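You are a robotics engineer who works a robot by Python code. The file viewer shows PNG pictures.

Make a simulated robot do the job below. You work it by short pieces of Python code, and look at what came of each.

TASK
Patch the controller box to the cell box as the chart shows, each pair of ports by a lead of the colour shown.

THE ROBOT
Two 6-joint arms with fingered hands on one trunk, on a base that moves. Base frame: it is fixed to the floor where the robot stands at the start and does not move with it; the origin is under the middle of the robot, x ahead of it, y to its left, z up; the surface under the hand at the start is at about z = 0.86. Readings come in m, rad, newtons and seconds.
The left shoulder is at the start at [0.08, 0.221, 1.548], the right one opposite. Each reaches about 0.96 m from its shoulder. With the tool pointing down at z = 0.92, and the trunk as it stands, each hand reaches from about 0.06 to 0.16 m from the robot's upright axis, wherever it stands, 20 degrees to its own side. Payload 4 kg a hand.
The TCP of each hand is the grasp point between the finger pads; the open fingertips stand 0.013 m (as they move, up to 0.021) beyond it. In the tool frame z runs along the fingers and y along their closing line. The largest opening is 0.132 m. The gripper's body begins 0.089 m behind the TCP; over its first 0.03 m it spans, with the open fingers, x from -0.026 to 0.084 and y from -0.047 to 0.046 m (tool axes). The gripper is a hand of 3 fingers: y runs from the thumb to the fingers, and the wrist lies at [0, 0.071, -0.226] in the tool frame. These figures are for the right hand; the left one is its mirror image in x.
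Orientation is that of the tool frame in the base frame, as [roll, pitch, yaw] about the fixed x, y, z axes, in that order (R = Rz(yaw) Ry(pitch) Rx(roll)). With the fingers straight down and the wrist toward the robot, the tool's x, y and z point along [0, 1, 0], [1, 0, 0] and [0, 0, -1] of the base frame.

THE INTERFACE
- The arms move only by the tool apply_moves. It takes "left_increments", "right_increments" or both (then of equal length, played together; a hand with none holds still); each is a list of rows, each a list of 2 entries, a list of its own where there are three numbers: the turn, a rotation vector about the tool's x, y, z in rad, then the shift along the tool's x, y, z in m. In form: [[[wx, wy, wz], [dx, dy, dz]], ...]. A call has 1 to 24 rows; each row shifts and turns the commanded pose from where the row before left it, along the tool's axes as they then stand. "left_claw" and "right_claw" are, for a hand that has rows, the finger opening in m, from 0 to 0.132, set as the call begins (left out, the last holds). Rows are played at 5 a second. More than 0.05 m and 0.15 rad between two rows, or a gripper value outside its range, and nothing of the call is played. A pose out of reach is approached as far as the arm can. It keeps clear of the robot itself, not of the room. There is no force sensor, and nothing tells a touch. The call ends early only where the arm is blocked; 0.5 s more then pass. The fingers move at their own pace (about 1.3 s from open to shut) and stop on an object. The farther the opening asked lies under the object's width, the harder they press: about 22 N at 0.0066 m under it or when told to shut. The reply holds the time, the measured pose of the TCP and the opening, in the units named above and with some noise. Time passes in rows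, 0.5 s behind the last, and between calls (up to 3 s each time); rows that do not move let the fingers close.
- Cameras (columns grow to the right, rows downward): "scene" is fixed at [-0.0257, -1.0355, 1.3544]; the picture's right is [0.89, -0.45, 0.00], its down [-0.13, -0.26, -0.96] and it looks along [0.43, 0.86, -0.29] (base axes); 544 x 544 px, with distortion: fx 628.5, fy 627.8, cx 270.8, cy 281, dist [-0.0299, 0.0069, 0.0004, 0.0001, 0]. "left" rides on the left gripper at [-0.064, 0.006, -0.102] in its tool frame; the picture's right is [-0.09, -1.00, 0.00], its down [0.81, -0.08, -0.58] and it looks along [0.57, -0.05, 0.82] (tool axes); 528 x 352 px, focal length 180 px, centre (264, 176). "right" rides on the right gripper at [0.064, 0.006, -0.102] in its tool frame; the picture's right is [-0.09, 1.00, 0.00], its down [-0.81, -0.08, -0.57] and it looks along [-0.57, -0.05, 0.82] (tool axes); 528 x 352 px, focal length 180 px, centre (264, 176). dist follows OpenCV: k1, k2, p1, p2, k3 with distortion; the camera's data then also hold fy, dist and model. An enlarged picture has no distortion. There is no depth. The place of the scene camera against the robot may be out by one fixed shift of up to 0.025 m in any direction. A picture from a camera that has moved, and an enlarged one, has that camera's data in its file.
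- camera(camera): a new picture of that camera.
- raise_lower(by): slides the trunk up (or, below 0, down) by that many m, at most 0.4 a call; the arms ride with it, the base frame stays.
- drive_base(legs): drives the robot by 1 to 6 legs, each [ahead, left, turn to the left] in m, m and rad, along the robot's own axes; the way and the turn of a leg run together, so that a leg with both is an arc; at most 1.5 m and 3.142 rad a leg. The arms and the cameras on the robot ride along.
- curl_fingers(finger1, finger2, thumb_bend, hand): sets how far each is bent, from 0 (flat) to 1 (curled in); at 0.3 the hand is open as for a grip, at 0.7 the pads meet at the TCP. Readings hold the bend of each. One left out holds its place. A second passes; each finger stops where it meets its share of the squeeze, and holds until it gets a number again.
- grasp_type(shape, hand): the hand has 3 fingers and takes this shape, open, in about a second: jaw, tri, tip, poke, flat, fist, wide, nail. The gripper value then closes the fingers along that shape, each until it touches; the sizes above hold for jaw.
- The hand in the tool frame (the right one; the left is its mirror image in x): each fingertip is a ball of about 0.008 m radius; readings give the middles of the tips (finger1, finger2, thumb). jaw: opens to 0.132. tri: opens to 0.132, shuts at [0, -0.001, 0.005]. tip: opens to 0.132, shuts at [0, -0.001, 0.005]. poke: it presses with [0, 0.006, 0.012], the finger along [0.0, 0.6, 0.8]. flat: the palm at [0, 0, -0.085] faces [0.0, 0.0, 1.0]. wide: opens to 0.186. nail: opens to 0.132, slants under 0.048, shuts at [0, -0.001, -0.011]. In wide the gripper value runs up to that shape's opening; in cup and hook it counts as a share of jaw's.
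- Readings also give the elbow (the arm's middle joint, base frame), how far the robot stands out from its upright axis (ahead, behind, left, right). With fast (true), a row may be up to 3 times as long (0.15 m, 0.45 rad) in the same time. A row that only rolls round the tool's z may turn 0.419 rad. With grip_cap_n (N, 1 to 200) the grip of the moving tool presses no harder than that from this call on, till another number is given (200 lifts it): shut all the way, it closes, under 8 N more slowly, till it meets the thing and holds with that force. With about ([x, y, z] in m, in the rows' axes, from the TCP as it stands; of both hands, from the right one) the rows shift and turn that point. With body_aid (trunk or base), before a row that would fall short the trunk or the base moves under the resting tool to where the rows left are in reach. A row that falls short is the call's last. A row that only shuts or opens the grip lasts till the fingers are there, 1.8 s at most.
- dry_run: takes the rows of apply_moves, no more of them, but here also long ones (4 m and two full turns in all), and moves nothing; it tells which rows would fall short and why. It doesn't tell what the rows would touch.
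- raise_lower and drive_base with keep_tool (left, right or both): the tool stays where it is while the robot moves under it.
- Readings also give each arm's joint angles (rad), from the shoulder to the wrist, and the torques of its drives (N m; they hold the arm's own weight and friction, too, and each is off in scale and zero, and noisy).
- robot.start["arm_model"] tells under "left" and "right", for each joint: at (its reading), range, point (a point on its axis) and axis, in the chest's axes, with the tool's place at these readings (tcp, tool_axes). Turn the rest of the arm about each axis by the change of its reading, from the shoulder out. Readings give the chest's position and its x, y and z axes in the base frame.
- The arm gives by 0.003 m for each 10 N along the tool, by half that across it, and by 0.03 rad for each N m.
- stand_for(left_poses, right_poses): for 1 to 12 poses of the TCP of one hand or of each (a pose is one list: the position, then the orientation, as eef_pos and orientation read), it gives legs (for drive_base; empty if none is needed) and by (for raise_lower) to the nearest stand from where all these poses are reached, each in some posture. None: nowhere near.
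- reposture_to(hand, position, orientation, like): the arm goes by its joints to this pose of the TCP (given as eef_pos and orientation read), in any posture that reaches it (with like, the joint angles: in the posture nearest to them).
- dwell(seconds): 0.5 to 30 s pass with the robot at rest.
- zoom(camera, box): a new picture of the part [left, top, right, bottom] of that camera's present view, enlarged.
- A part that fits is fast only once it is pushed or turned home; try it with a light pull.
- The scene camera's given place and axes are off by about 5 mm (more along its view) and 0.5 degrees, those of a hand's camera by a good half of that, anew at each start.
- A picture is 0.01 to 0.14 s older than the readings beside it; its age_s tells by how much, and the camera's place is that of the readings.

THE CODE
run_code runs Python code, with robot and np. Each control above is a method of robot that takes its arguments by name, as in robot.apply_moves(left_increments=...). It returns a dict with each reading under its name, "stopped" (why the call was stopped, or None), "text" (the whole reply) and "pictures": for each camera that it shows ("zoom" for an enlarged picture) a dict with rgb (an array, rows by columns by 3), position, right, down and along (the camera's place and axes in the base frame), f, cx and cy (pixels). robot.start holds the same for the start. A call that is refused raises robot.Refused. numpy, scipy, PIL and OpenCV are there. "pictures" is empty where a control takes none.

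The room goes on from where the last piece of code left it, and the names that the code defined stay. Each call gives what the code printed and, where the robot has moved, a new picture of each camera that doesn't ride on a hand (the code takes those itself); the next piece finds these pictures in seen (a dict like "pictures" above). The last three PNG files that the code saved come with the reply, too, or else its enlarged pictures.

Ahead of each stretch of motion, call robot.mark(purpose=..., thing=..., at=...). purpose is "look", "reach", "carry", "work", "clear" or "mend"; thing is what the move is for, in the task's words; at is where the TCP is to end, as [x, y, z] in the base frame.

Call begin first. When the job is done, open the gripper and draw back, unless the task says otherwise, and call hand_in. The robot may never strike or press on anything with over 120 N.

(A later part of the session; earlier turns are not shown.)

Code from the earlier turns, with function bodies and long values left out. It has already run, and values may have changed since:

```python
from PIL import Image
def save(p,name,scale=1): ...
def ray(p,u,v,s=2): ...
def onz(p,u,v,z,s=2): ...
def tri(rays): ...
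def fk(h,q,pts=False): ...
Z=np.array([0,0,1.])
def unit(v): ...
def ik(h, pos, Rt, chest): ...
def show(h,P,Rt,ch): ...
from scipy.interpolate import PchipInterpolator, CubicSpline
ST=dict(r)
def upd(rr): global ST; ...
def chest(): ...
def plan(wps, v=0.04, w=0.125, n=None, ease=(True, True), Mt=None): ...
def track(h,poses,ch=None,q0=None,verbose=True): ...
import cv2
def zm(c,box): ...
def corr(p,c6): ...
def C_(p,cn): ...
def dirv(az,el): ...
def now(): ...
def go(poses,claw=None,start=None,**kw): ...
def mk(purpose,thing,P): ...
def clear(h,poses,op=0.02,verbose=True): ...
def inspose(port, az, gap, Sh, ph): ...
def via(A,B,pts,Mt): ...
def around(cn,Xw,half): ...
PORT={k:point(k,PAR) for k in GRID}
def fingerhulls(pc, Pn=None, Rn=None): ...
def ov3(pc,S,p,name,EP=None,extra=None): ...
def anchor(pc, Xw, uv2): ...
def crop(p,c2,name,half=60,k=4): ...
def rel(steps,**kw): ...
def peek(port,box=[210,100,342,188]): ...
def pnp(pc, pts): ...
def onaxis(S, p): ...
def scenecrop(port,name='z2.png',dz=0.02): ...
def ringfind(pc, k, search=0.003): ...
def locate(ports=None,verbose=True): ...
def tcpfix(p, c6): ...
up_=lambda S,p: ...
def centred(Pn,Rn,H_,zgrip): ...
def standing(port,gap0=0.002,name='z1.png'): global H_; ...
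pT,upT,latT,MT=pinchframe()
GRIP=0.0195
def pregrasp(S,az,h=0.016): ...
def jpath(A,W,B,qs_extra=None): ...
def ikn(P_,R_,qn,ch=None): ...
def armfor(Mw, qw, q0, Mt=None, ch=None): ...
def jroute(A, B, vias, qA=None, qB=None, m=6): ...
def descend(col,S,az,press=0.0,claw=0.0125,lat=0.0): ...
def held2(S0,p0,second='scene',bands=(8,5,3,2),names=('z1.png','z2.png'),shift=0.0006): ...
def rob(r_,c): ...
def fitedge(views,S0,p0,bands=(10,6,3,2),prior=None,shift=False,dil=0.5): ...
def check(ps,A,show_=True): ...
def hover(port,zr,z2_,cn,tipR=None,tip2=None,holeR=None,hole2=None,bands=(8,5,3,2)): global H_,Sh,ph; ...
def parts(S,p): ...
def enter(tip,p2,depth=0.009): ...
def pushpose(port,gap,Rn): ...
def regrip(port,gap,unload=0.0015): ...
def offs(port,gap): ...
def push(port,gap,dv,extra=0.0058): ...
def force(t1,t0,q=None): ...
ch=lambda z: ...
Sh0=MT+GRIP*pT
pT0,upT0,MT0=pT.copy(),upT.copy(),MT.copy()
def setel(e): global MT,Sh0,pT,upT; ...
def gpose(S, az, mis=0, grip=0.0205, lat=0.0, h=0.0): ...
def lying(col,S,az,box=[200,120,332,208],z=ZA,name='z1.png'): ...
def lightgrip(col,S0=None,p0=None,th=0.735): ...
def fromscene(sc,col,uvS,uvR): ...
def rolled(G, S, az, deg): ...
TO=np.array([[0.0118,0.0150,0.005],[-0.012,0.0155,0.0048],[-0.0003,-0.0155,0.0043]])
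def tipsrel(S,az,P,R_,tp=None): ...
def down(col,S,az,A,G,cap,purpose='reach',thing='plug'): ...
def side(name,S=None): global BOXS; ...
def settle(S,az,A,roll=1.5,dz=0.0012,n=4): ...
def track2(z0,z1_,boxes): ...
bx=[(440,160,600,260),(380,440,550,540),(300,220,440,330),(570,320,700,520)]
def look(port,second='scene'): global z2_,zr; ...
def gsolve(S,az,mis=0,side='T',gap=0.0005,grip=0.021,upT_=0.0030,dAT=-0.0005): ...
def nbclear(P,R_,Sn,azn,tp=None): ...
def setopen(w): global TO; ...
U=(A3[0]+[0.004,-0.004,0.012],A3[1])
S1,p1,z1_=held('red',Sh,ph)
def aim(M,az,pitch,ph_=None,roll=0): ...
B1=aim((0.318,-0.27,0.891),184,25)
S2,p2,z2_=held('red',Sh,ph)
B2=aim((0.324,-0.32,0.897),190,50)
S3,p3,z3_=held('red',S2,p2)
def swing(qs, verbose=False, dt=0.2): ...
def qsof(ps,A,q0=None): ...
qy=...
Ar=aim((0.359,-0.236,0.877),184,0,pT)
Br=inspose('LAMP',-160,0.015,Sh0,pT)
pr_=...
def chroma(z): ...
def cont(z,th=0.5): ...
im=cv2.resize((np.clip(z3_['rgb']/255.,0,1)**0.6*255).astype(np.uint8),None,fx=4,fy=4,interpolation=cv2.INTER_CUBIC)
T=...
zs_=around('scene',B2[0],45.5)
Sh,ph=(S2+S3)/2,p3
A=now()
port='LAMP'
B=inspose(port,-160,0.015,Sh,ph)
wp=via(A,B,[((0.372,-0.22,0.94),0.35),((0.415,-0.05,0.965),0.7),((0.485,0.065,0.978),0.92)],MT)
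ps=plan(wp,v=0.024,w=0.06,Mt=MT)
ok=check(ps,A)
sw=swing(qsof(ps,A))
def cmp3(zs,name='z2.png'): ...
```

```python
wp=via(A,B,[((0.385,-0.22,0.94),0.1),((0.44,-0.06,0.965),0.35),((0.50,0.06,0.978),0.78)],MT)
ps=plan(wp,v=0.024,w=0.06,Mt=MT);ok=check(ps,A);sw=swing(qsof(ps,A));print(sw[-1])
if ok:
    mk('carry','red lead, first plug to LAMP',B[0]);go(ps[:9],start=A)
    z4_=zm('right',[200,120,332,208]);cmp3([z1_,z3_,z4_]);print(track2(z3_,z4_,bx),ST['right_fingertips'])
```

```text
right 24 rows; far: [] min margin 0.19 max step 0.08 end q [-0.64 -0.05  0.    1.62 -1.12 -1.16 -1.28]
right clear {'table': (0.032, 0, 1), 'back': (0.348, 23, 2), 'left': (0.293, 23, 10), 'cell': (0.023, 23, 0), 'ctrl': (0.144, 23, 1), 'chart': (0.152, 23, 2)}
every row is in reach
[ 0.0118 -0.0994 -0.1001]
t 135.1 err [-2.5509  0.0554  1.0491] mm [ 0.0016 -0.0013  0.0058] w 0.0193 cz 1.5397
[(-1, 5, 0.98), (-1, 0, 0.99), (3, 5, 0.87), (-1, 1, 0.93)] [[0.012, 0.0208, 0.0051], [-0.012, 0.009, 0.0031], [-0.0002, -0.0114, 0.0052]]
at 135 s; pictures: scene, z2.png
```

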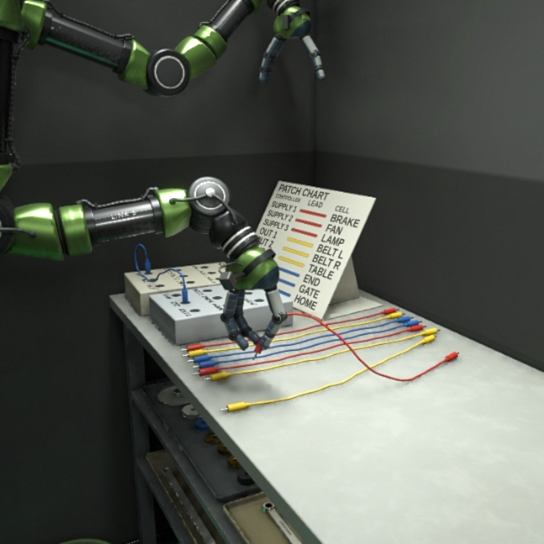

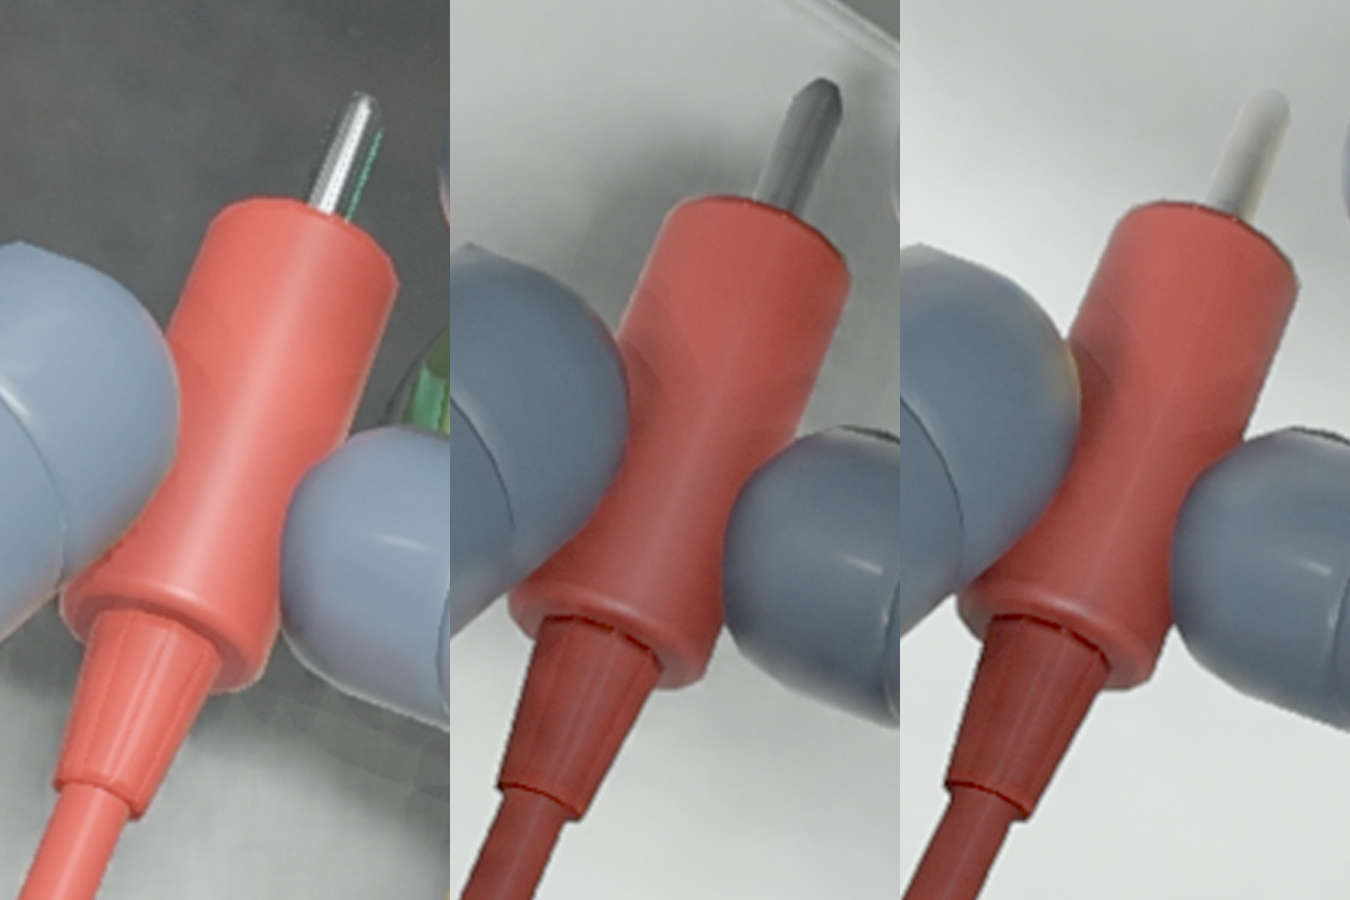

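```python
go(ps[9:],start=ps[8]);z5_=zm('right',[200,120,332,208]);cmp3([z1_,z4_,z5_],'z3.png');print(track2(z4_,z5_,bx),ST['right_fingertips']);look(port)
```

```text
t 138.6 err [-3.852  -0.3376  1.7319] mm [ 0.0015 -0.0003  0.0044] w 0.0161 cz 1.5398
[(30, -26, 0.14), (-30, 17, 0.31), (30, -7, 0.48), (-30, 30, 0.53)] [[0.012, 0.0208, 0.0051], [-0.0123, 0.0019, -0.0001], [0.0, -0.0077, 0.0026]]
crop origin (384, 410)
at 139 s; pictures: scene, z3.png, z1.png, z2.png
```

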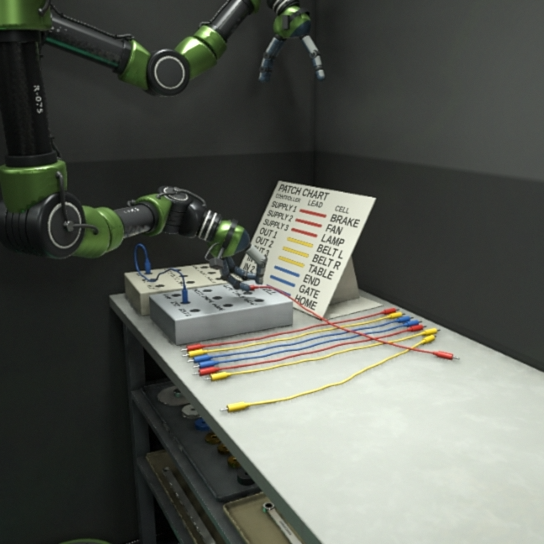

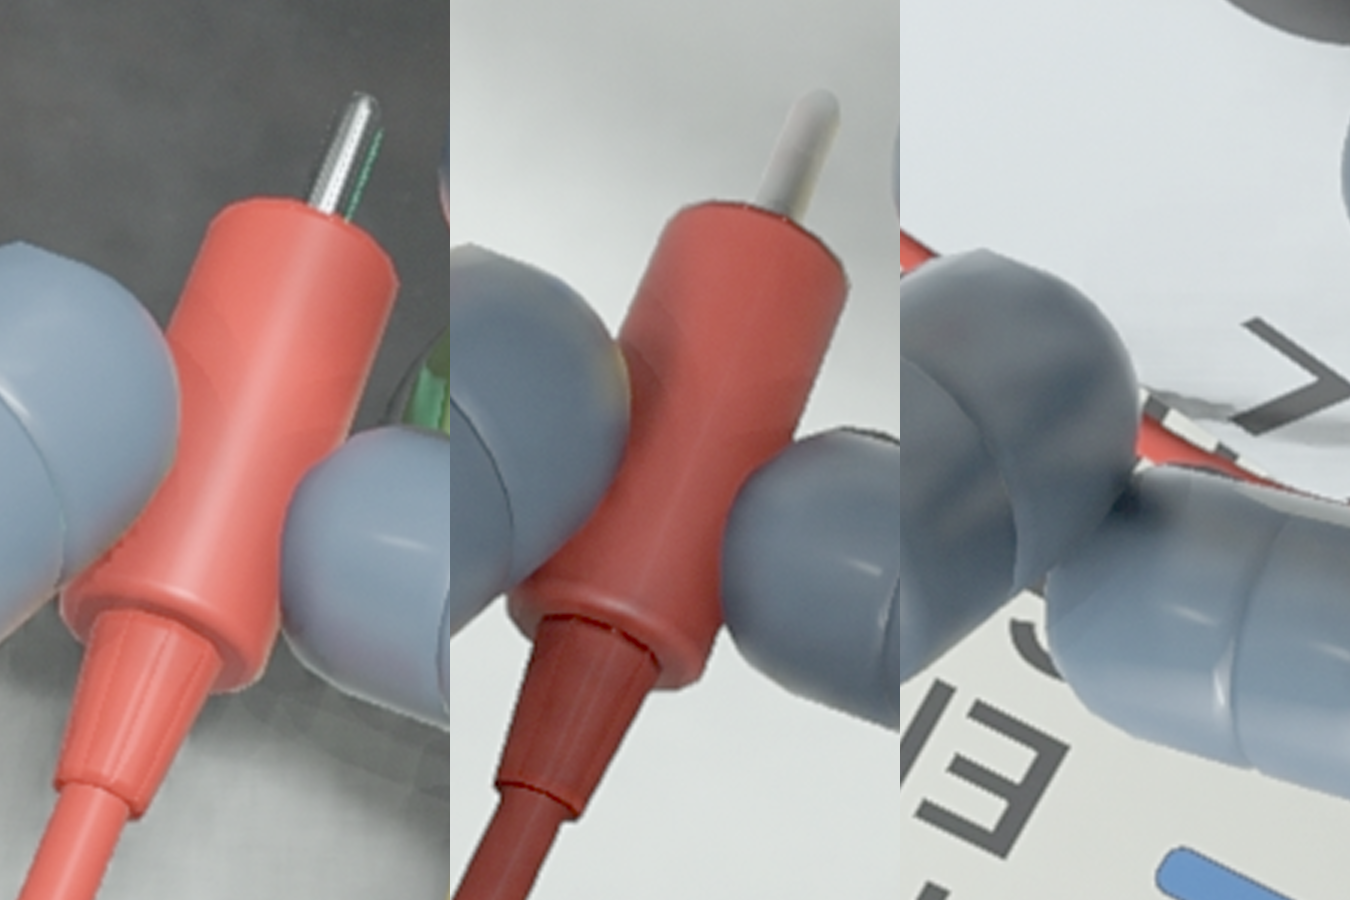

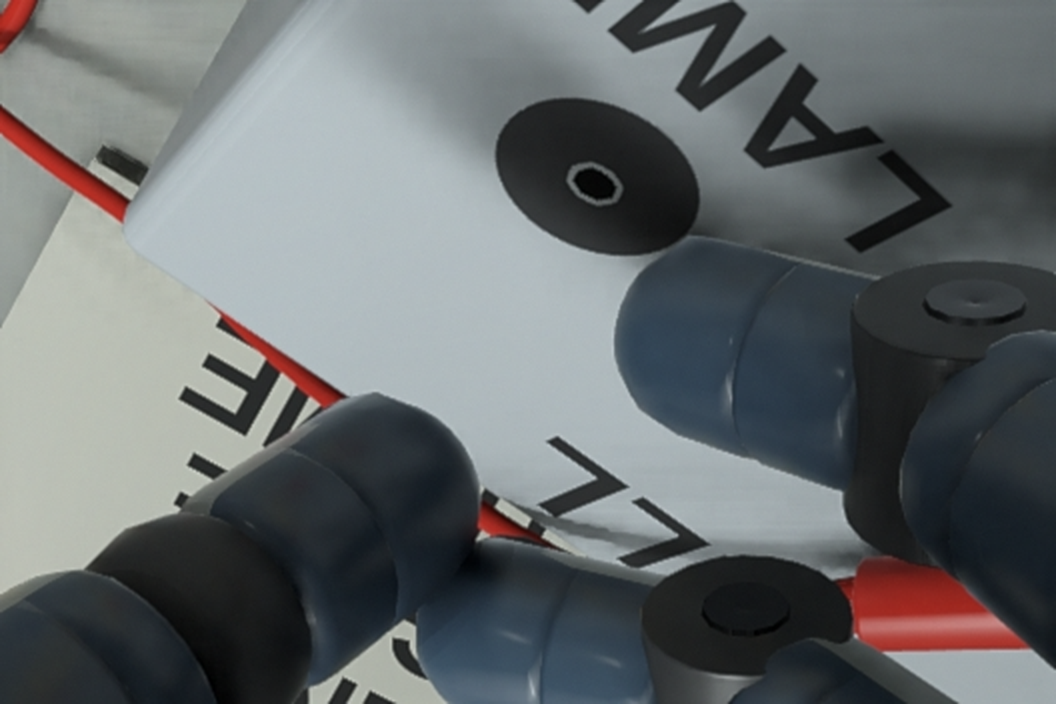

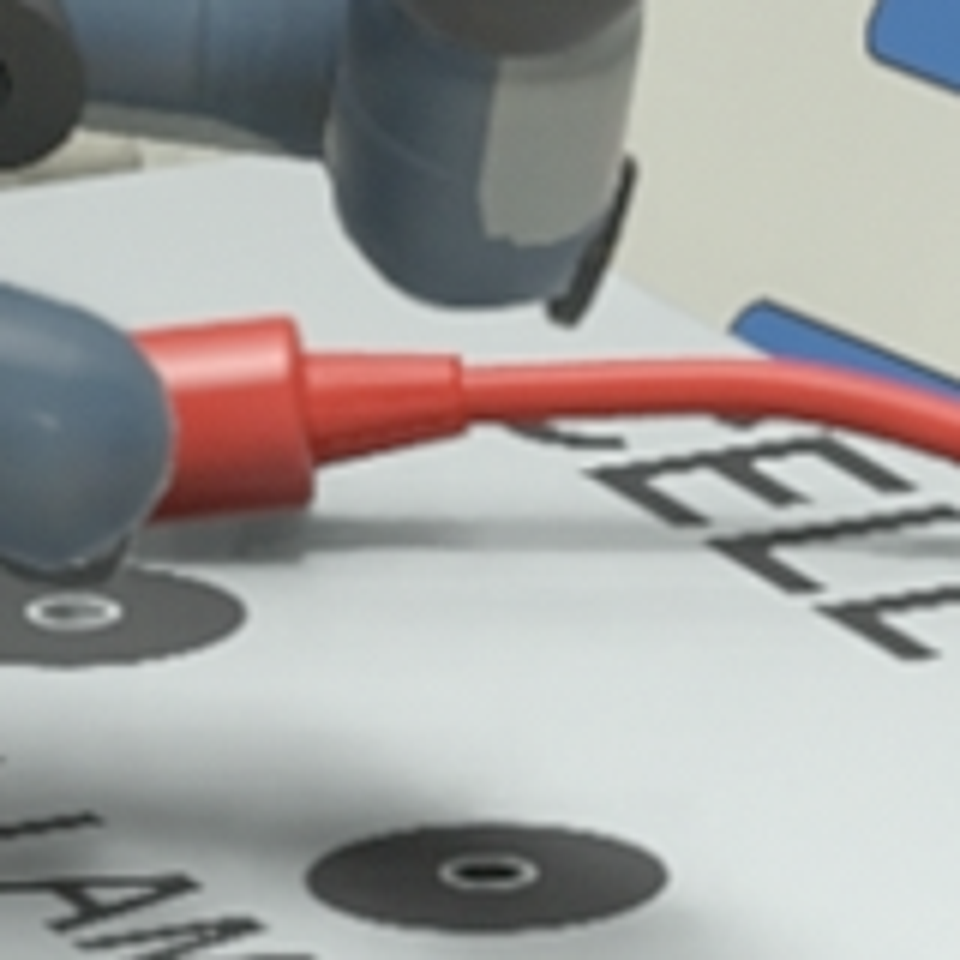

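```python
zl=around('left',[0.58,0.17,0.92],50);lc=C_(zl,'left');save(zl,'z1.png',2)
zs_=around('scene',[0.60,0.14,0.92],60);sc=C_(zs_,'scene');save(zs_,'z2.png',2)
zs2=around('scene',[0.77,-0.14,0.865],80);sc2=C_(zs2,'scene');save(zs2,'z3.png',2)
```

```text
at 139 s; pictures: z1.png, z2.png, z3.png
```

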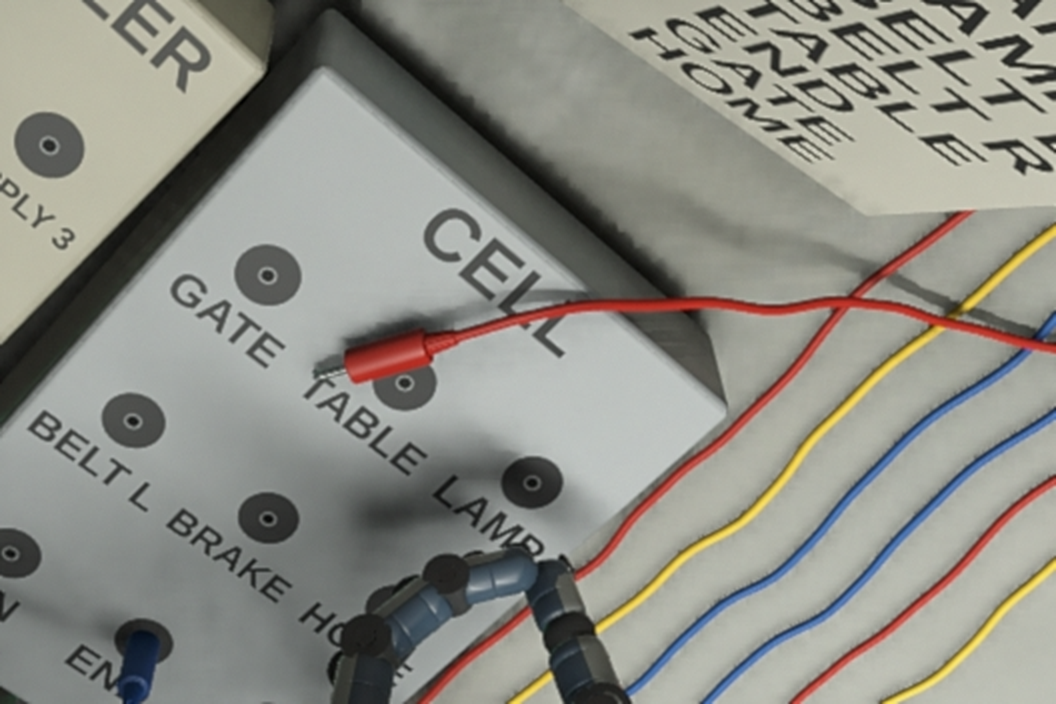

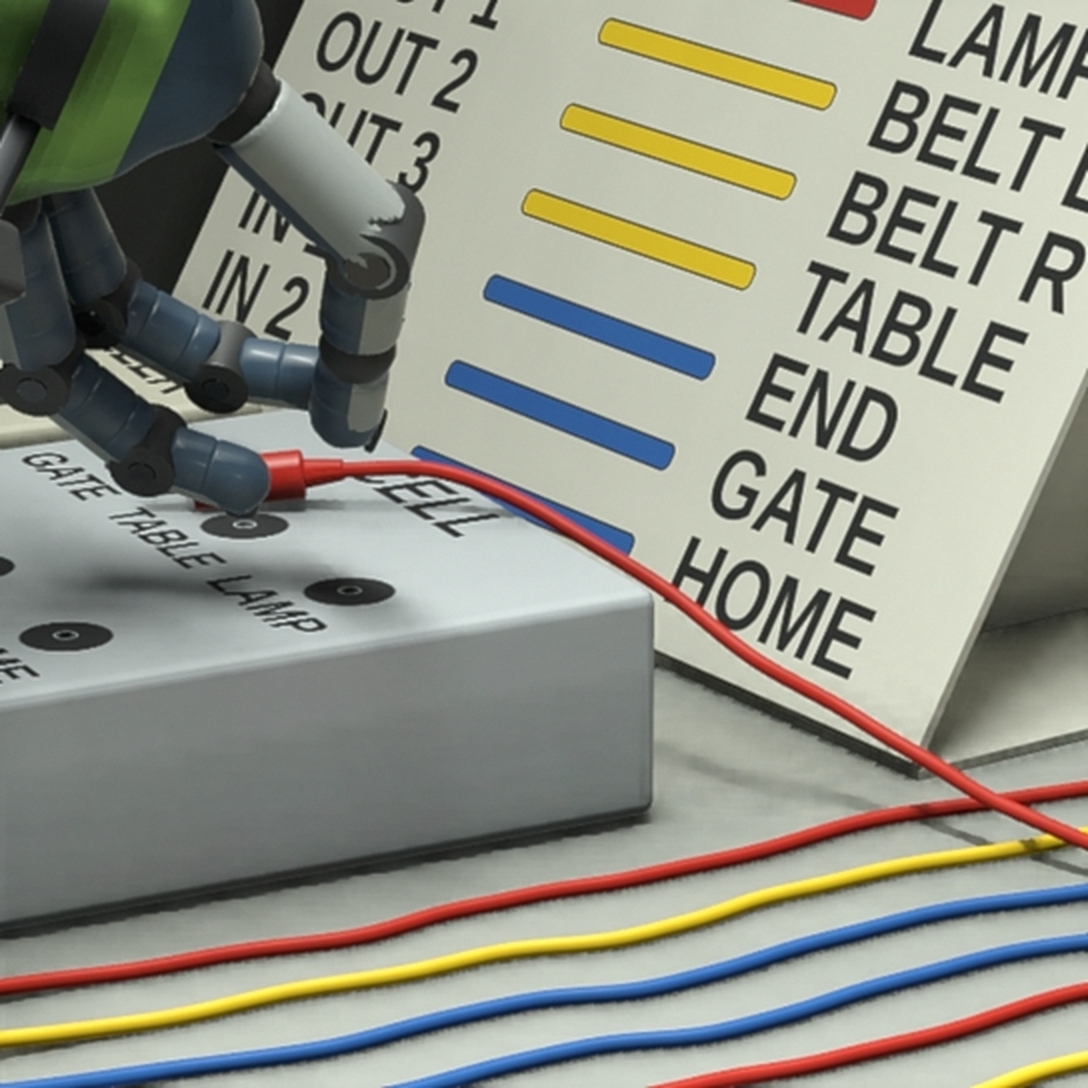

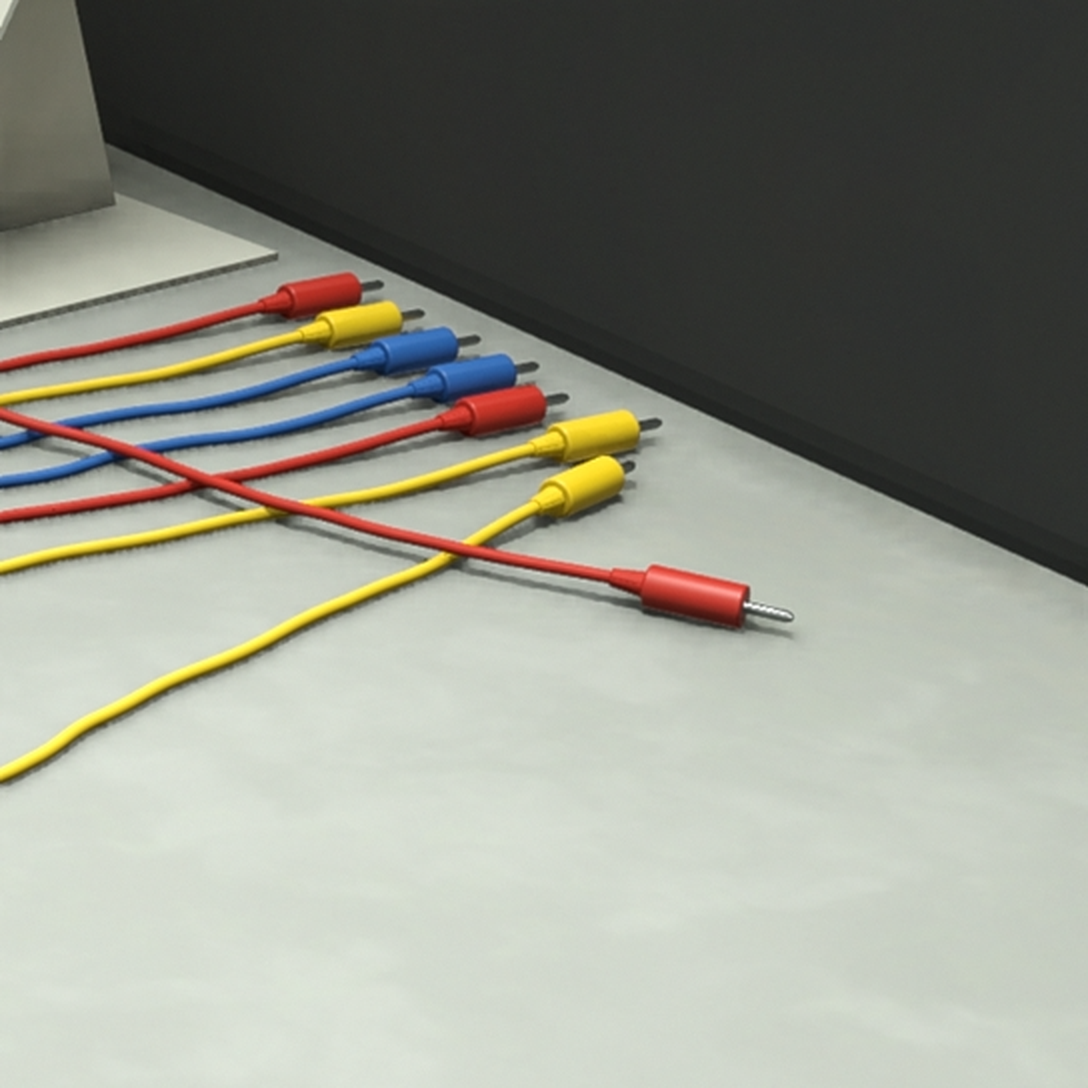

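```python
def swing2(ps,A,q0,chz):
    q=ikn(*A,np.array(q0),ch(chz));qs=[q]+[x[0] for x in track('right',ps,ch=ch(chz),q0=q,verbose=False) if x is not None];return swing(qs)
A7=aim((0.847,-0.163,0.865),0,0,pT);B7=inspose('END',-45,0.015,Sh0,pT)
p_=plan(via(A7,B7,[((0.835,-0.16,0.92),0.05),((0.70,-0.10,1.08),0.4),((0.47,0.12,1.04),0.85)],MT),Mt=MT)
print('far 7',np.round(swing2(p_,A7,[0.3,0.7,0,0.7,0.9,-1.1,0.2],1.37)[::3],2).tolist())
A7=aim((0.367,-0.18,0.865),-112,0,pT);B7=inspose('IN 1',-50,0.015,Sh0,pT)
p_=plan(via(A7,B7,[((0.37,-0.17,0.92),0.05),((0.45,0.05,1.05),0.5),((0.42,0.38,1.04),0.9)],MT),Mt=MT)
print('near 7',np.round(swing2(p_,A7,[0.1,-0.3,0,2,-1,-1.5,2.9],1.42)[::3],2).tolist())
for k in ['zr2','zr4','zr5','zr6','zt','zz','zwf','zc','zb']:
    v=globals()[k];print(k,type(v),v['rgb'].shape if isinstance(v,dict) and 'rgb' in v else '')
ims=[globals()[k]['rgb'] for k in['zr2','zt','zz','zr6'] if isinstance(globals()[k],dict) and globals()[k]['rgb'].shape==(352,528,3)]
Image.fromarray(np.vstack(ims)).save('z1.png')
import os;print(sorted(os.listdir('.'))[:400])
```

```text
far 7 [[0.01, -0.0, -0.0], [0.13, 0.02, -0.04], [0.19, 0.06, -0.08], [0.22, 0.07, -0.11], [0.25, 0.07, -0.14], [0.28, 0.07, -0.17], [0.29, 0.06, -0.21]]
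near 7 [[-0.0, -0.0, -0.0], [-0.0, -0.01, -0.03], [0.0, -0.06, -0.09], [0.02, -0.09, -0.15], [0.04, -0.07, -0.21], [0.06, -0.06, -0.26], [0.07, -0.05, -0.3], [0.06, -0.06, -0.33]]
zr2 <class 'dict'> (352, 528, 3)
zr4 <class 'dict'> (352, 528, 3)
zr5 <class 'dict'> (352, 528, 3)
zr6 <class 'dict'> (352, 528, 3)
zt <class 'numpy.ndarray'> 
zz <class 'numpy.ndarray'> 
zwf <class 'dict'> (352, 528, 3)
zc <class 'dict'> (544, 544, 3)
zb <class 'dict'> (544, 544, 3)
['.link', '.mark', '.new', '.shown', 'l.png', 'now.json', 'pics', 'printed.txt', 'r.png', 's.png', 'z.png', 'z1.png', 'z2.png', 'z3.png', 'z4.png', 'zl.png', 'zl2.png', 'zr.png']
at 139 s; pictures: z1.png
```

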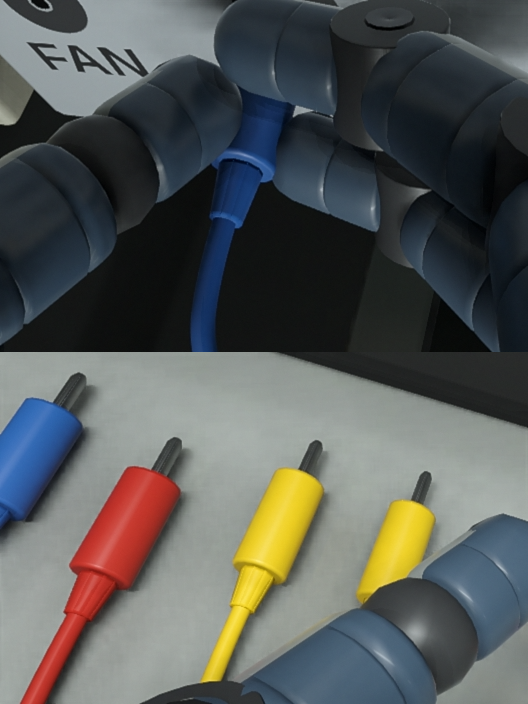

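```python
ZB=0.9182+0.006
hl=ringfind(lc,'LAMP',0.004);hg=ringfind(lc,'GATE',0.004);print(hl,hg)
lc2=anchor(lc,PORT['GATE'],hg[0]);hs=ringfind(sc,'LAMP',0.004);sc_=anchor(sc,PORT['LAMP'],hs[0])
tipw=onz(lc2,315,373,ZB-0.002);rear,er=tri([ray(lc2,457,339),ray(sc_,343,467)]);print(tipw,rear,er,np.linalg.norm(rear-tipw))
p0=unit(tipw-rear);S0=rear+p0*0.038
S2,p2,EP,e,sh,pp=fitedge([(lc2,[],1),(sc_,fingerhulls(sc_,*now()),1)],S0,p0,bands=(6,4,2))
print(S2,p2,np.degrees(np.arctan2(p2[1],p2[0])),np.degrees(np.arcsin(p2[2])),e)
ov3(pp[0],S2,p2,'z1.png',EP[0]);ov3(pp[1],S2,p2,'z2.png',EP[1])
Sg=np.array([S2[0],S2[1],ZB]);azg=np.arctan2(p2[1],p2[0])
for el in(31,38):
  setel(el)
  for mis in(0,-12,-20):
    G=gsolve(Sg,azg,mis);print(el,mis,show('right',*G,chest()).split('|')[0],clear('right',[G],verbose=False)['chart'])
setel(31)
```

```text
(array([531.6634, 482.3619]), np.float64(1.0)) (array([267.3605, 275.1323]), np.float64(1.0))
[0.5278 0.2192 0.9222] [0.5718 0.1946 0.929 ] [np.float64(0.00012431776129888234), np.float64(0.00012431776129888448)] 0.05084445314690604
[0.5392 0.2143 0.9232] [-0.857   0.4971 -0.1358] 149.88292326526485 -7.804230522642672 0.5740109503293468
31 0 far (-0.01, 0, 10)
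31 -12 far (-0.0, 0, 10)
31 -20 far (0.01, 0, 10)
38 0 far (0.014, 0, 10)
38 -12 far (0.022, 0, 10)
38 -20 far (0.03, 0, 10)
at 139 s; pictures: z1.png, z2.png
```

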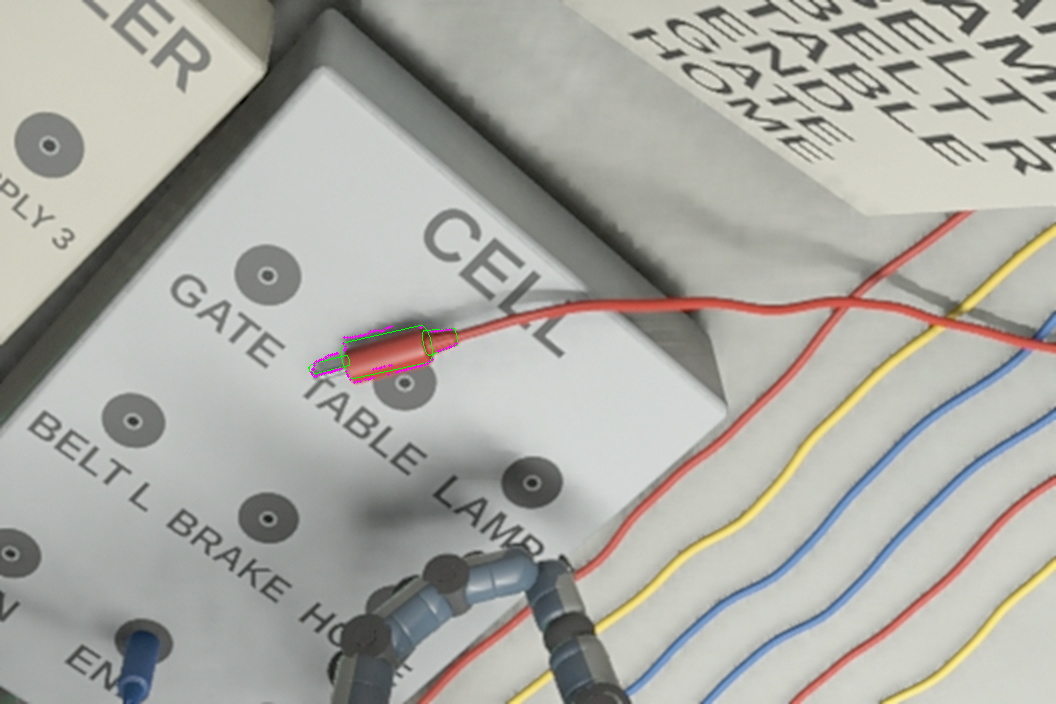

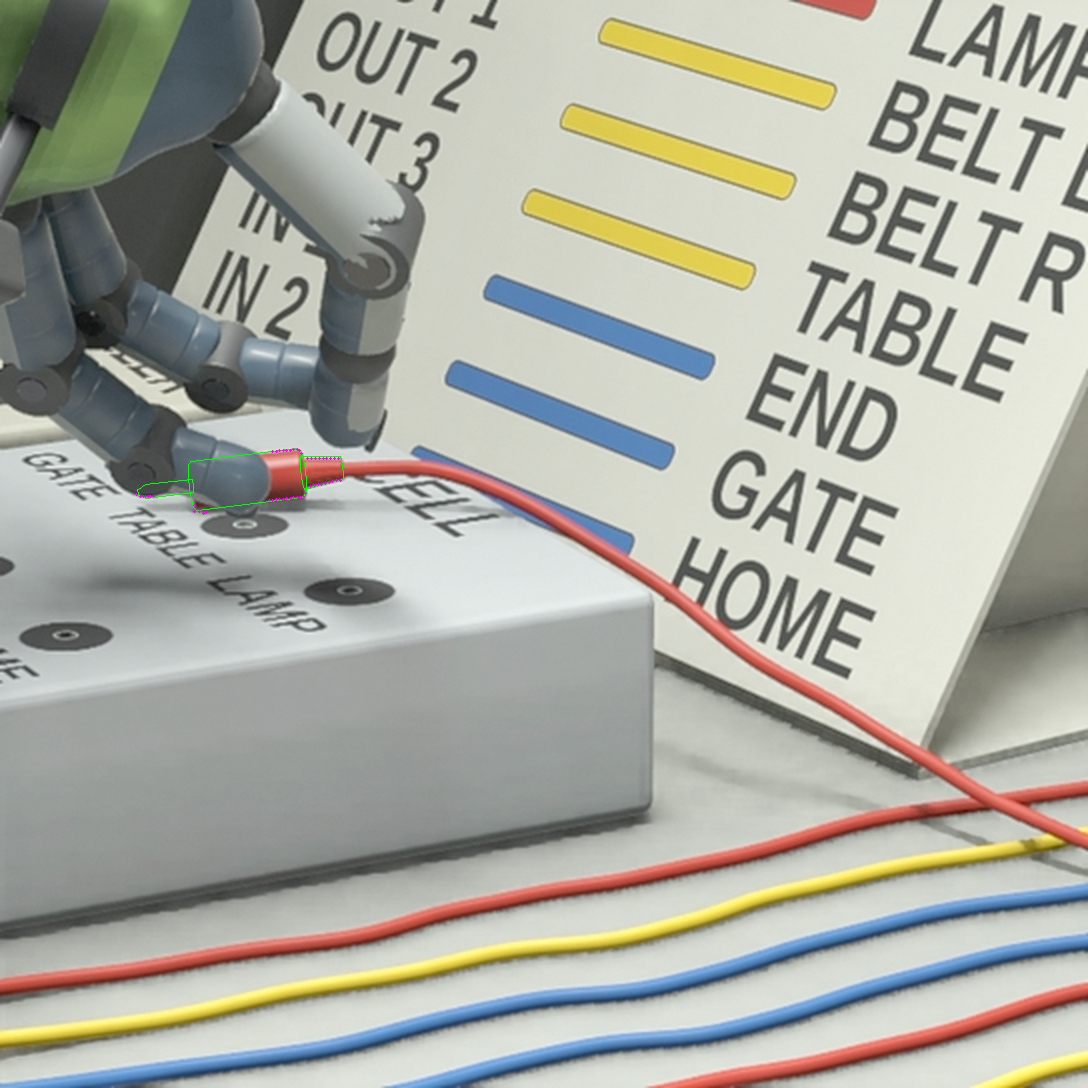

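```python
Sb,pb=S2.copy(),p2.copy();Sb[2]=ZB
for el in(39,44):
  setel(el)
  for mis in(-12,-18,-24):
    G=gsolve(Sg,azg,mis)
    print(el,mis,clear('right',[G],verbose=False)['chart'],[(z,show('right',*G,ch(z)).split('|')[0]) for z in(1.36,1.40,1.44)])
setel(31)
print(ST['left_eef_pos'],ST['left_elbow'],ST['chest position'])
Sf8,azf8=fromscene(sc2,'red',(745,606),(610,577))
```

```text
39 -12 (0.025, 0, 10) [(1.36, '[-0.3   1.02  0.37  0.07 -2.21 -1.24] m=-0.20 '), (1.4, 'far'), (1.44, 'far')]
39 -18 (0.031, 0, 10) [(1.36, '[-0.27  0.91  0.59  0.16 -2.31 -1.11] m=-0.30 '), (1.4, 'far'), (1.44, 'far')]
39 -24 (0.038, 0, 10) [(1.36, '[-0.25  0.83  0.74  0.26 -2.36 -0.98] m=-0.35 '), (1.4, '[-0.25  0.88  0.52  0.22 -2.2  -1.03] m=-0.19 '), (1.44, 'far')]
44 -12 (0.04, 0, 10) [(1.36, '[-0.32  0.93  0.59  0.02 -2.3  -1.19] m=-0.29 '), (1.4, 'far'), (1.44, 'far')]
44 -18 (0.045, 0, 10) [(1.36, '[-0.3   0.86  0.71  0.11 -2.35 -1.07] m=-0.35 '), (1.4, '[-0.3   0.91  0.49  0.1  -2.19 -1.09] m=-0.18 '), (1.44, 'far')]
44 -24 (0.051, 0, 10) [(1.36, '[-0.28  0.8   0.82  0.2  -2.39 -0.94] m=-0.38 '), (1.4, '[-0.28  0.83  0.65  0.18 -2.25 -0.97] m=-0.24 '), (1.44, '[-0.28  0.97  0.26  0.15 -2.   -1.02] m=0.01 ')]
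[0.7399, 0.3504, 1.3947] [0.4293, 0.3979, 1.3987] [0.0039, 0.1704, 1.5398]
Traceback (most recent call last):
  File "code123", line 9, in <module>
    Sf8,azf8=fromscene(sc2,'red',(745,606),(610,577))
             ~~~~~~~~~^^^^^^^^^^^^^^^^^^^^^^^^^^^^^^^
  File "code100", line 3, in fromscene
    x,EP,e=fitlying([sc],col,np.array([a[0],a[1],ZA]),np.arctan2(d[1],d[0]),zfix=True)
           ~~~~~~~~^^^^^^^^^^^^^^^^^^^^^^^^^^^^^^^^^^^^^^^^^^^^^^^^^^^^^^^^^^^^^^^^^^^
  File "code30", line 50, in fitlying
    EP=[outline(pc,col,*g(x),band=band,r_=x[4],l=x[5]) for pc in pics]
        ~~~~~~~^^^^^^^^^^^^^^^^^^^^^^^^^^^^^^^^^^^^^^^
  File "code30", line 31, in outline
    m=colmask(pic['rgb'],col);ch=chroma(pic['rgb'],col);out=[];H_,W_=m.shape
                                 ~~~~~~^^^^^^^^^^^^^^^^
TypeError: chroma() takes 1 positional argument but 2 were given
at 139 s; pictures: none, as the robot has not moved
```

```python
import linecache,re
src=''.join(linecache.getlines('code30'));m=re.search(r'def chroma.*?(?=\ndef )',src,re.S);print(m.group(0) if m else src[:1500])
if m: exec(m.group(0))
for el in(48,52,56):
  setel(el)
  for mis in(-5,-15,-24):
    G=gsolve(Sg,azg,mis)
    print(el,mis,clear('right',[G],verbose=False)['chart'][0],[(z,[round(float(v),2) for v in ik('right',*G,ch(z))[0][0][[3,5]]] if ik('right',*G,ch(z)) else 'far') for z in(1.42,1.44,1.46,1.48,1.50)])
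setel(31)
Sf8,azf8=fromscene(sc2,'red',(745,606),(610,577))
```

```text
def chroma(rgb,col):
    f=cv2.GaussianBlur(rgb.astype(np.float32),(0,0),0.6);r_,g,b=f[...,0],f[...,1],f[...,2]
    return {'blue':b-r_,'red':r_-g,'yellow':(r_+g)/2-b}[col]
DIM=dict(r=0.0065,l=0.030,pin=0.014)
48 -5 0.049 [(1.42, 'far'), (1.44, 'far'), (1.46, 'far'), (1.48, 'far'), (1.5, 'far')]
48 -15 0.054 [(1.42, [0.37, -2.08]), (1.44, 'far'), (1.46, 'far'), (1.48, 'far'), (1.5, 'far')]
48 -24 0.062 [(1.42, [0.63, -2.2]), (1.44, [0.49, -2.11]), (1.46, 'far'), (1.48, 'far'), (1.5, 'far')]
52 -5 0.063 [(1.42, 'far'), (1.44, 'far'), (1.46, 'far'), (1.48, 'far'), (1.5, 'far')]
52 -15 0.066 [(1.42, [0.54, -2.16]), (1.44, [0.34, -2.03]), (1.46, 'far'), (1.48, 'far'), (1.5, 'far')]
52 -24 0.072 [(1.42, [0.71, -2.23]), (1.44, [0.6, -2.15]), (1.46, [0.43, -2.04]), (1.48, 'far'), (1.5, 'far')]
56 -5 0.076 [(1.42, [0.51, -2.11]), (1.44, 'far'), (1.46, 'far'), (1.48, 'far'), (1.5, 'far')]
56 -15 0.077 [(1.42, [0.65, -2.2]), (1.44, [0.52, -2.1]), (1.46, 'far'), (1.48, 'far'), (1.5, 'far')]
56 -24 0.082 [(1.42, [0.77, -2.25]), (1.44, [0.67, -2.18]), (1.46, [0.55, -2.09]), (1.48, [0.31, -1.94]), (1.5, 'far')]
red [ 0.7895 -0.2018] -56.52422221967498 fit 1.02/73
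at 139 s; pictures: none, as the robot has not moved
```

```python
DIM={'r':0.006,'l':0.0282,'pin':0.0141,'cl':0.0098,'c0':0.0042,'c1':0.0029,'pr':0.0017}
Sf8,azf8=fromscene(sc2,'red',(745,606),(610,577))
for el in(40,46,52,58):
  setel(el)
  for mis in(-30,-40,-50,-60):
    G=gsolve(Sg,azg,mis)
    print(el,mis,[(z,[round(float(v),2) for v in ik('right',*G,ch(z))[0][0][[3,5]]] if ik('right',*G,ch(z)) else 'far') for z in(1.46,1.48,1.50,1.52,1.54)])
setel(31)
for z in(1.46,1.48,1.5): print('far plug',z,show('right',*gsolve(Sf8,azf8,0),ch(z)))
```

```text
red [ 0.7891 -0.2028] -61.1247643639912 fit 0.13/84
40 -30 [(1.46, 'far'), (1.48, 'far'), (1.5, 'far'), (1.52, 'far'), (1.54, 'far')]
40 -40 [(1.46, [0.64, -2.09]), (1.48, [0.47, -1.99]), (1.5, 'far'), (1.52, 'far'), (1.54, 'far')]
40 -50 [(1.46, [0.88, -2.12]), (1.48, [0.78, -2.06]), (1.5, [0.66, -1.98]), (1.52, [0.48, -1.87]), (1.54, 'far')]
40 -60 [(1.46, [1.07, -2.1]), (1.48, [0.99, -2.04]), (1.5, [0.9, -1.99]), (1.52, [0.79, -1.92]), (1.54, [0.65, -1.84])]
46 -30 [(1.46, [0.45, -2.04]), (1.48, 'far'), (1.5, 'far'), (1.52, 'far'), (1.54, 'far')]
46 -40 [(1.46, [0.73, -2.13]), (1.48, [0.61, -2.05]), (1.5, [0.41, -1.93]), (1.52, 'far'), (1.54, 'far')]
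46 -50 [(1.46, [0.93, -2.15]), (1.48, [0.84, -2.09]), (1.5, [0.73, -2.01]), (1.52, [0.59, -1.93]), (1.54, [0.34, -1.78])]
46 -60 [(1.46, [1.09, -2.13]), (1.48, [1.01, -2.08]), (1.5, [0.93, -2.02]), (1.52, [0.83, -1.95]), (1.54, [0.71, -1.88])]
52 -30 [(1.46, [0.6, -2.11]), (1.48, [0.42, -1.99]), (1.5, 'far'), (1.52, 'far'), (1.54, 'far')]
52 -40 [(1.46, [0.79, -2.16]), (1.48, [0.69, -2.09]), (1.5, [0.55, -1.99]), (1.52, 'far'), (1.54, 'far')]
52 -50 [(1.46, [0.95, -2.18]), (1.48, [0.87, -2.12]), (1.5, [0.77, -2.05]), (1.52, [0.65, -1.96]), (1.54, [0.47, -1.85])]
52 -60 [(1.46, [1.09, -2.16]), (1.48, [1.02, -2.11]), (1.5, [0.94, -2.05]), (1.52, [0.85, -1.98]), (1.54, [0.74, -1.91])]
58 -30 [(1.46, [0.69, -2.15]), (1.48, [0.56, -2.05]), (1.5, [0.32, -1.9]), (1.52, 'far'), (1.54, 'far')]
58 -40 [(1.46, [0.83, -2.19]), (1.48, [0.74, -2.12]), (1.5, [0.62, -2.03]), (1.52, [0.43, -1.91]), (1.54, 'far')]
58 -50 [(1.46, [0.96, -2.21]), (1.48, [0.88, -2.14]), (1.5, [0.79, -2.07]), (1.52, [0.68, -1.99]), (1.54, [0.52, -1.89])]
58 -60 [(1.46, [1.09, -2.19]), (1.48, [1.02, -2.14]), (1.5, [0.94, -2.08]), (1.52, [0.85, -2.01]), (1.54, [0.74, -1.93])]
far plug 1.46 [ 0.02  0.65  0.51 -0.53 -0.31  2.29] m=0.48 | [ 0.02  0.65  0.51  2.61  0.31 -0.86] m=0.25
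far plug 1.48 far
far plug 1.5 far
at 139 s; pictures: none, as the robot has not moved
```

```python
setel(40);setopen(0.028)
def gwide(Sb,pb,haz,centre,h=0.0,floor=ZB):
    az=np.arctan2(pb[1],pb[0]);M=Sb-pb*centre;S_=np.array([M[0],M[1],floor])+dirv(np.radians(haz),0)*0.021
    _o=TO.copy();setopen(0.0122);P,R_=gsolve(S_,np.radians(haz),0,'C');globals()['TO']=_o
    return P+Z*(floor+0.0033+h-(P+R_@TO[2])[2]),R_
G=gwide(Sb,pb,100,0.021);print(tipsrel(Sg,azg,*G),show('right',*G,ch(1.515)))
for la in(100,130,160,180,200): print(la,show('right',*inspose('LAMP',la,0.015,MT0+GRIP*pT0,pT0),ch(1.515)).split('|')[0])
A=now();B=(G[0]+Z*(0.018+0.025),G[1]);MB=B[0]+B[1]@MT
wp=via(A,B,[((0.548,0.155,0.992),0.5)],MT)
ps=plan(wp,v=0.04,w=0.135,Mt=MT);ok=check(ps,A);print(np.round([q[0][[3,5]] for q in track('right',ps,verbose=False)],2).tolist())
```

```text
[[ 19.5 -20.9  24.8]
 [ 36.2 -16.7   8.3]
 [  4.4  17.6   3.3]] [-0.19  0.7   0.53  0.47 -1.9  -0.69] m=0.10 | [-0.19  0.7   0.53 -2.67  1.9   2.45] m=0.10
100 [-0.59  0.75  0.57 -0.41 -2.26  0.09] m=-0.26 
130 [-0.67  0.45  1.09 -0.85 -2.18 -0.52] m=-0.17 
160 [-0.69  0.2   1.45 -1.02 -1.84 -0.94] m=0.17 
180 [-0.66  0.06  1.64 -1.01 -1.53 -1.18] m=0.48 
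200 [-0.56 -0.06  1.76 -0.89 -1.17 -1.45] m=0.81 
right 19 rows; far: [] min margin -0.08 max step 0.11 end q [-0.19  0.64  0.    0.69  0.49 -2.   -0.64]
right clear {'table': (0.086, 0, 0), 'back': (0.202, 18, 10), 'left': (0.28, 4, 10), 'cell': (0.026, 0, 0), 'ctrl': (0.095, 18, 1), 'chart': (0.113, 18, 10)}
right hand would fall short: row 12, 13, 14, 15, 16, 17 (row 12: joint 5 at its end (1 is at the shoulder); short by 0.005 m and 0.122 rad; another posture of the arm reaches the last pose; with body_aid the robot looks for a place from which the rows are in reach)
[[1.65, -1.19], [1.66, -1.27], [1.66, -1.38], [1.65, -1.48], [1.63, -1.59], [1.6, -1.68], [1.57, -1.77], [1.52, -1.85], [1.47, -1.91], [1.41, -1.97], [1.35, -2.02], [1.28, -2.05], [1.2, -2.07], [1.12, -2.08], [1.03, -2.08], [0.93, -2.07], [0.82, -2.04], [0.73, -2.01], [0.69, -2.0]]
at 139 s; pictures: scene, 639_zoom.png
```

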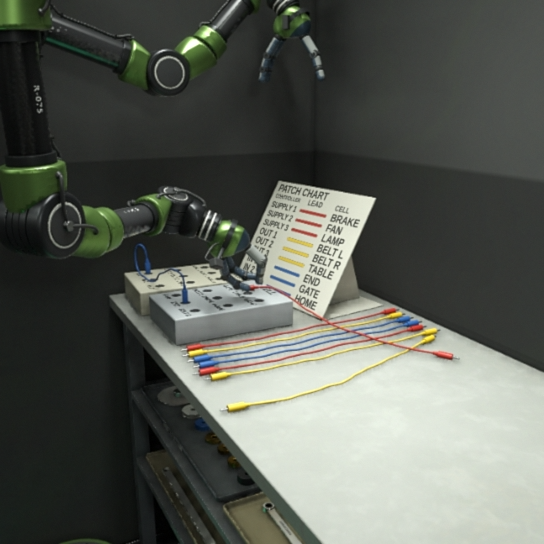

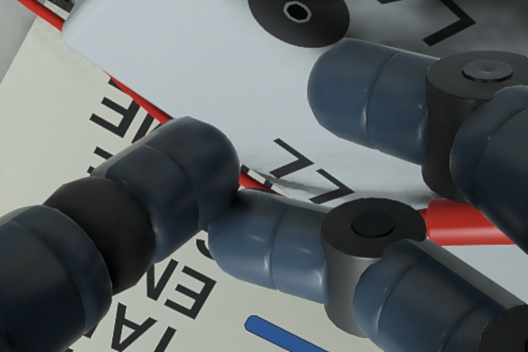

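```python
G=gwide(Sb,pb,98,0.021);DZ=0.02
B=(G[0]+Z*(0.018+DZ),G[1]);MB=B[0]+B[1]@MT;print(MB,show('right',*G,ch(1.54-DZ)))
wp=via(A,B,[((0.575,0.16,0.972),0.35),((0.595,0.185,0.968),0.65),((0.573,0.20,0.966),0.9)],MT)
ps=plan(wp,v=0.04,w=0.135,Mt=MT);ok=check(ps,A);print(np.round([q[0][[3,5]] for q in track('right',ps,verbose=False)],2).tolist())
```

```text
[0.5573 0.2035 0.966 ] [-0.19  0.68  0.55  0.49 -1.89 -0.66] m=0.11 | [-0.19  0.68  0.55 -2.65  1.89  2.48] m=0.11
right 19 rows; far: [] min margin 0.03 max step 0.11 end q [-0.19  0.62  0.    0.7   0.5  -1.98 -0.61]
right clear {'table': (0.085, 0, 0), 'back': (0.197, 15, 10), 'left': (0.27, 4, 10), 'cell': (0.025, 0, 0), 'ctrl': (0.092, 16, 0), 'chart': (0.105, 12, 1)}
every row is in reach
[[1.64, -1.18], [1.63, -1.26], [1.6, -1.36], [1.56, -1.45], [1.52, -1.54], [1.46, -1.62], [1.4, -1.69], [1.32, -1.76], [1.24, -1.8], [1.14, -1.84], [1.05, -1.87], [0.95, -1.88], [0.87, -1.9], [0.8, -1.91], [0.75, -1.93], [0.72, -1.94], [0.7, -1.96], [0.7, -1.97], [0.7, -1.98]]
at 139 s; pictures: scene
```

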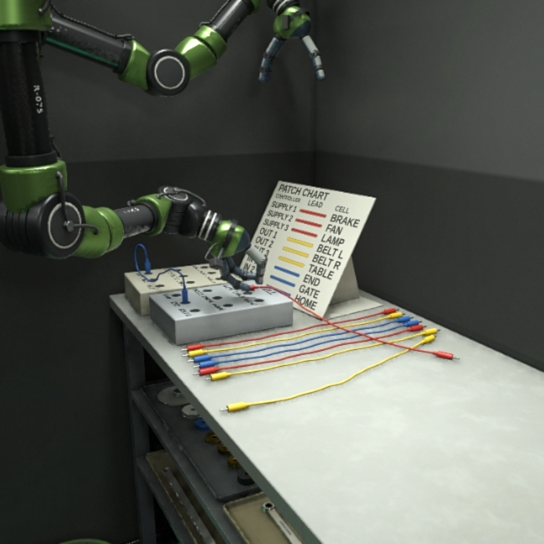

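```python
mk('mend','red plug on the cell box',G[0]);go(ps,claw=0.028,start=A,grip_cap_n=8)
upd(robot.raise_lower(by=-DZ));print(ST['time'],ST['chest position'],ST['right_fingertips'],ST['right_joint angles'])
def fit3(S0,p0,second='scene',ref=None,bands=(12,6,3,2),box=[188,108,344,212]):
    c6,zw=locate(verbose=False);z_=zm('right',box);rc=corr(C_(z_,'right'),c6);Pn,Rn=tcpfix(z_,c6);V=[(rc,fingerhulls(rc,Pn,Rn),1)]
    z2=around(second,S0,45.5 if second=='scene' else 44);s_=C_(z2,second)
    if ref:
        h_=ringfind(s_,ref,0.004)
        if h_ and h_[1]>0.6: s_=anchor(s_,PORT[ref],h_[0])
        else: print('no anchor')
    V.append((s_,fingerhulls(s_,Pn,Rn),1))
    S2,p2,EP,e,sh,pp=fitedge(V,S0,p0,bands=bands)
    ov3(pp[0],S2,p2,'z1.png',EP[0]);ov3(pp[1],S2,p2,'z2.png',EP[1])
    az=np.arctan2(p2[1],p2[0]);print('S',S2,'az %.1f tilt %.1f fit %.2f'%(np.degrees(az),np.degrees(np.arcsin(p2[2])),e),c6,'tips',tipsrel(np.array([S2[0],S2[1],ZB]),az,Pn,Rn,ST['right_fingertips']).tolist())
    return S2,p2,(Pn,Rn)
Sb2,pb2,A=fit3(Sb,pb,ref='LAMP')
```

```text
t 143.3 err [-1.614   0.2497 -1.2789] mm [-0.0013  0.0045 -0.0018] w 0.0269 cz 1.5385
144.4 [0.0047, 0.1691, 1.519] [[0.0128, 0.0219, 0.0051], [-0.012, 0.0211, 0.0052], [0.0, -0.0232, 0.0039]] [-0.197, 0.593, 0.0, 0.773, 0.517, -2.007, -0.586]
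S [0.5386 0.2129 0.9241] az 152.9 tilt -6.2 fit 0.15 [-0.0002 -0.0004  0.0025  0.0001  0.0002  0.0013] tips [[19.2, -21.4, 40.7], [35.1, -14.6, 22.9], [1.4, 16.3, 19.1]]
at 144 s; pictures: scene, z1.png, z2.png
```

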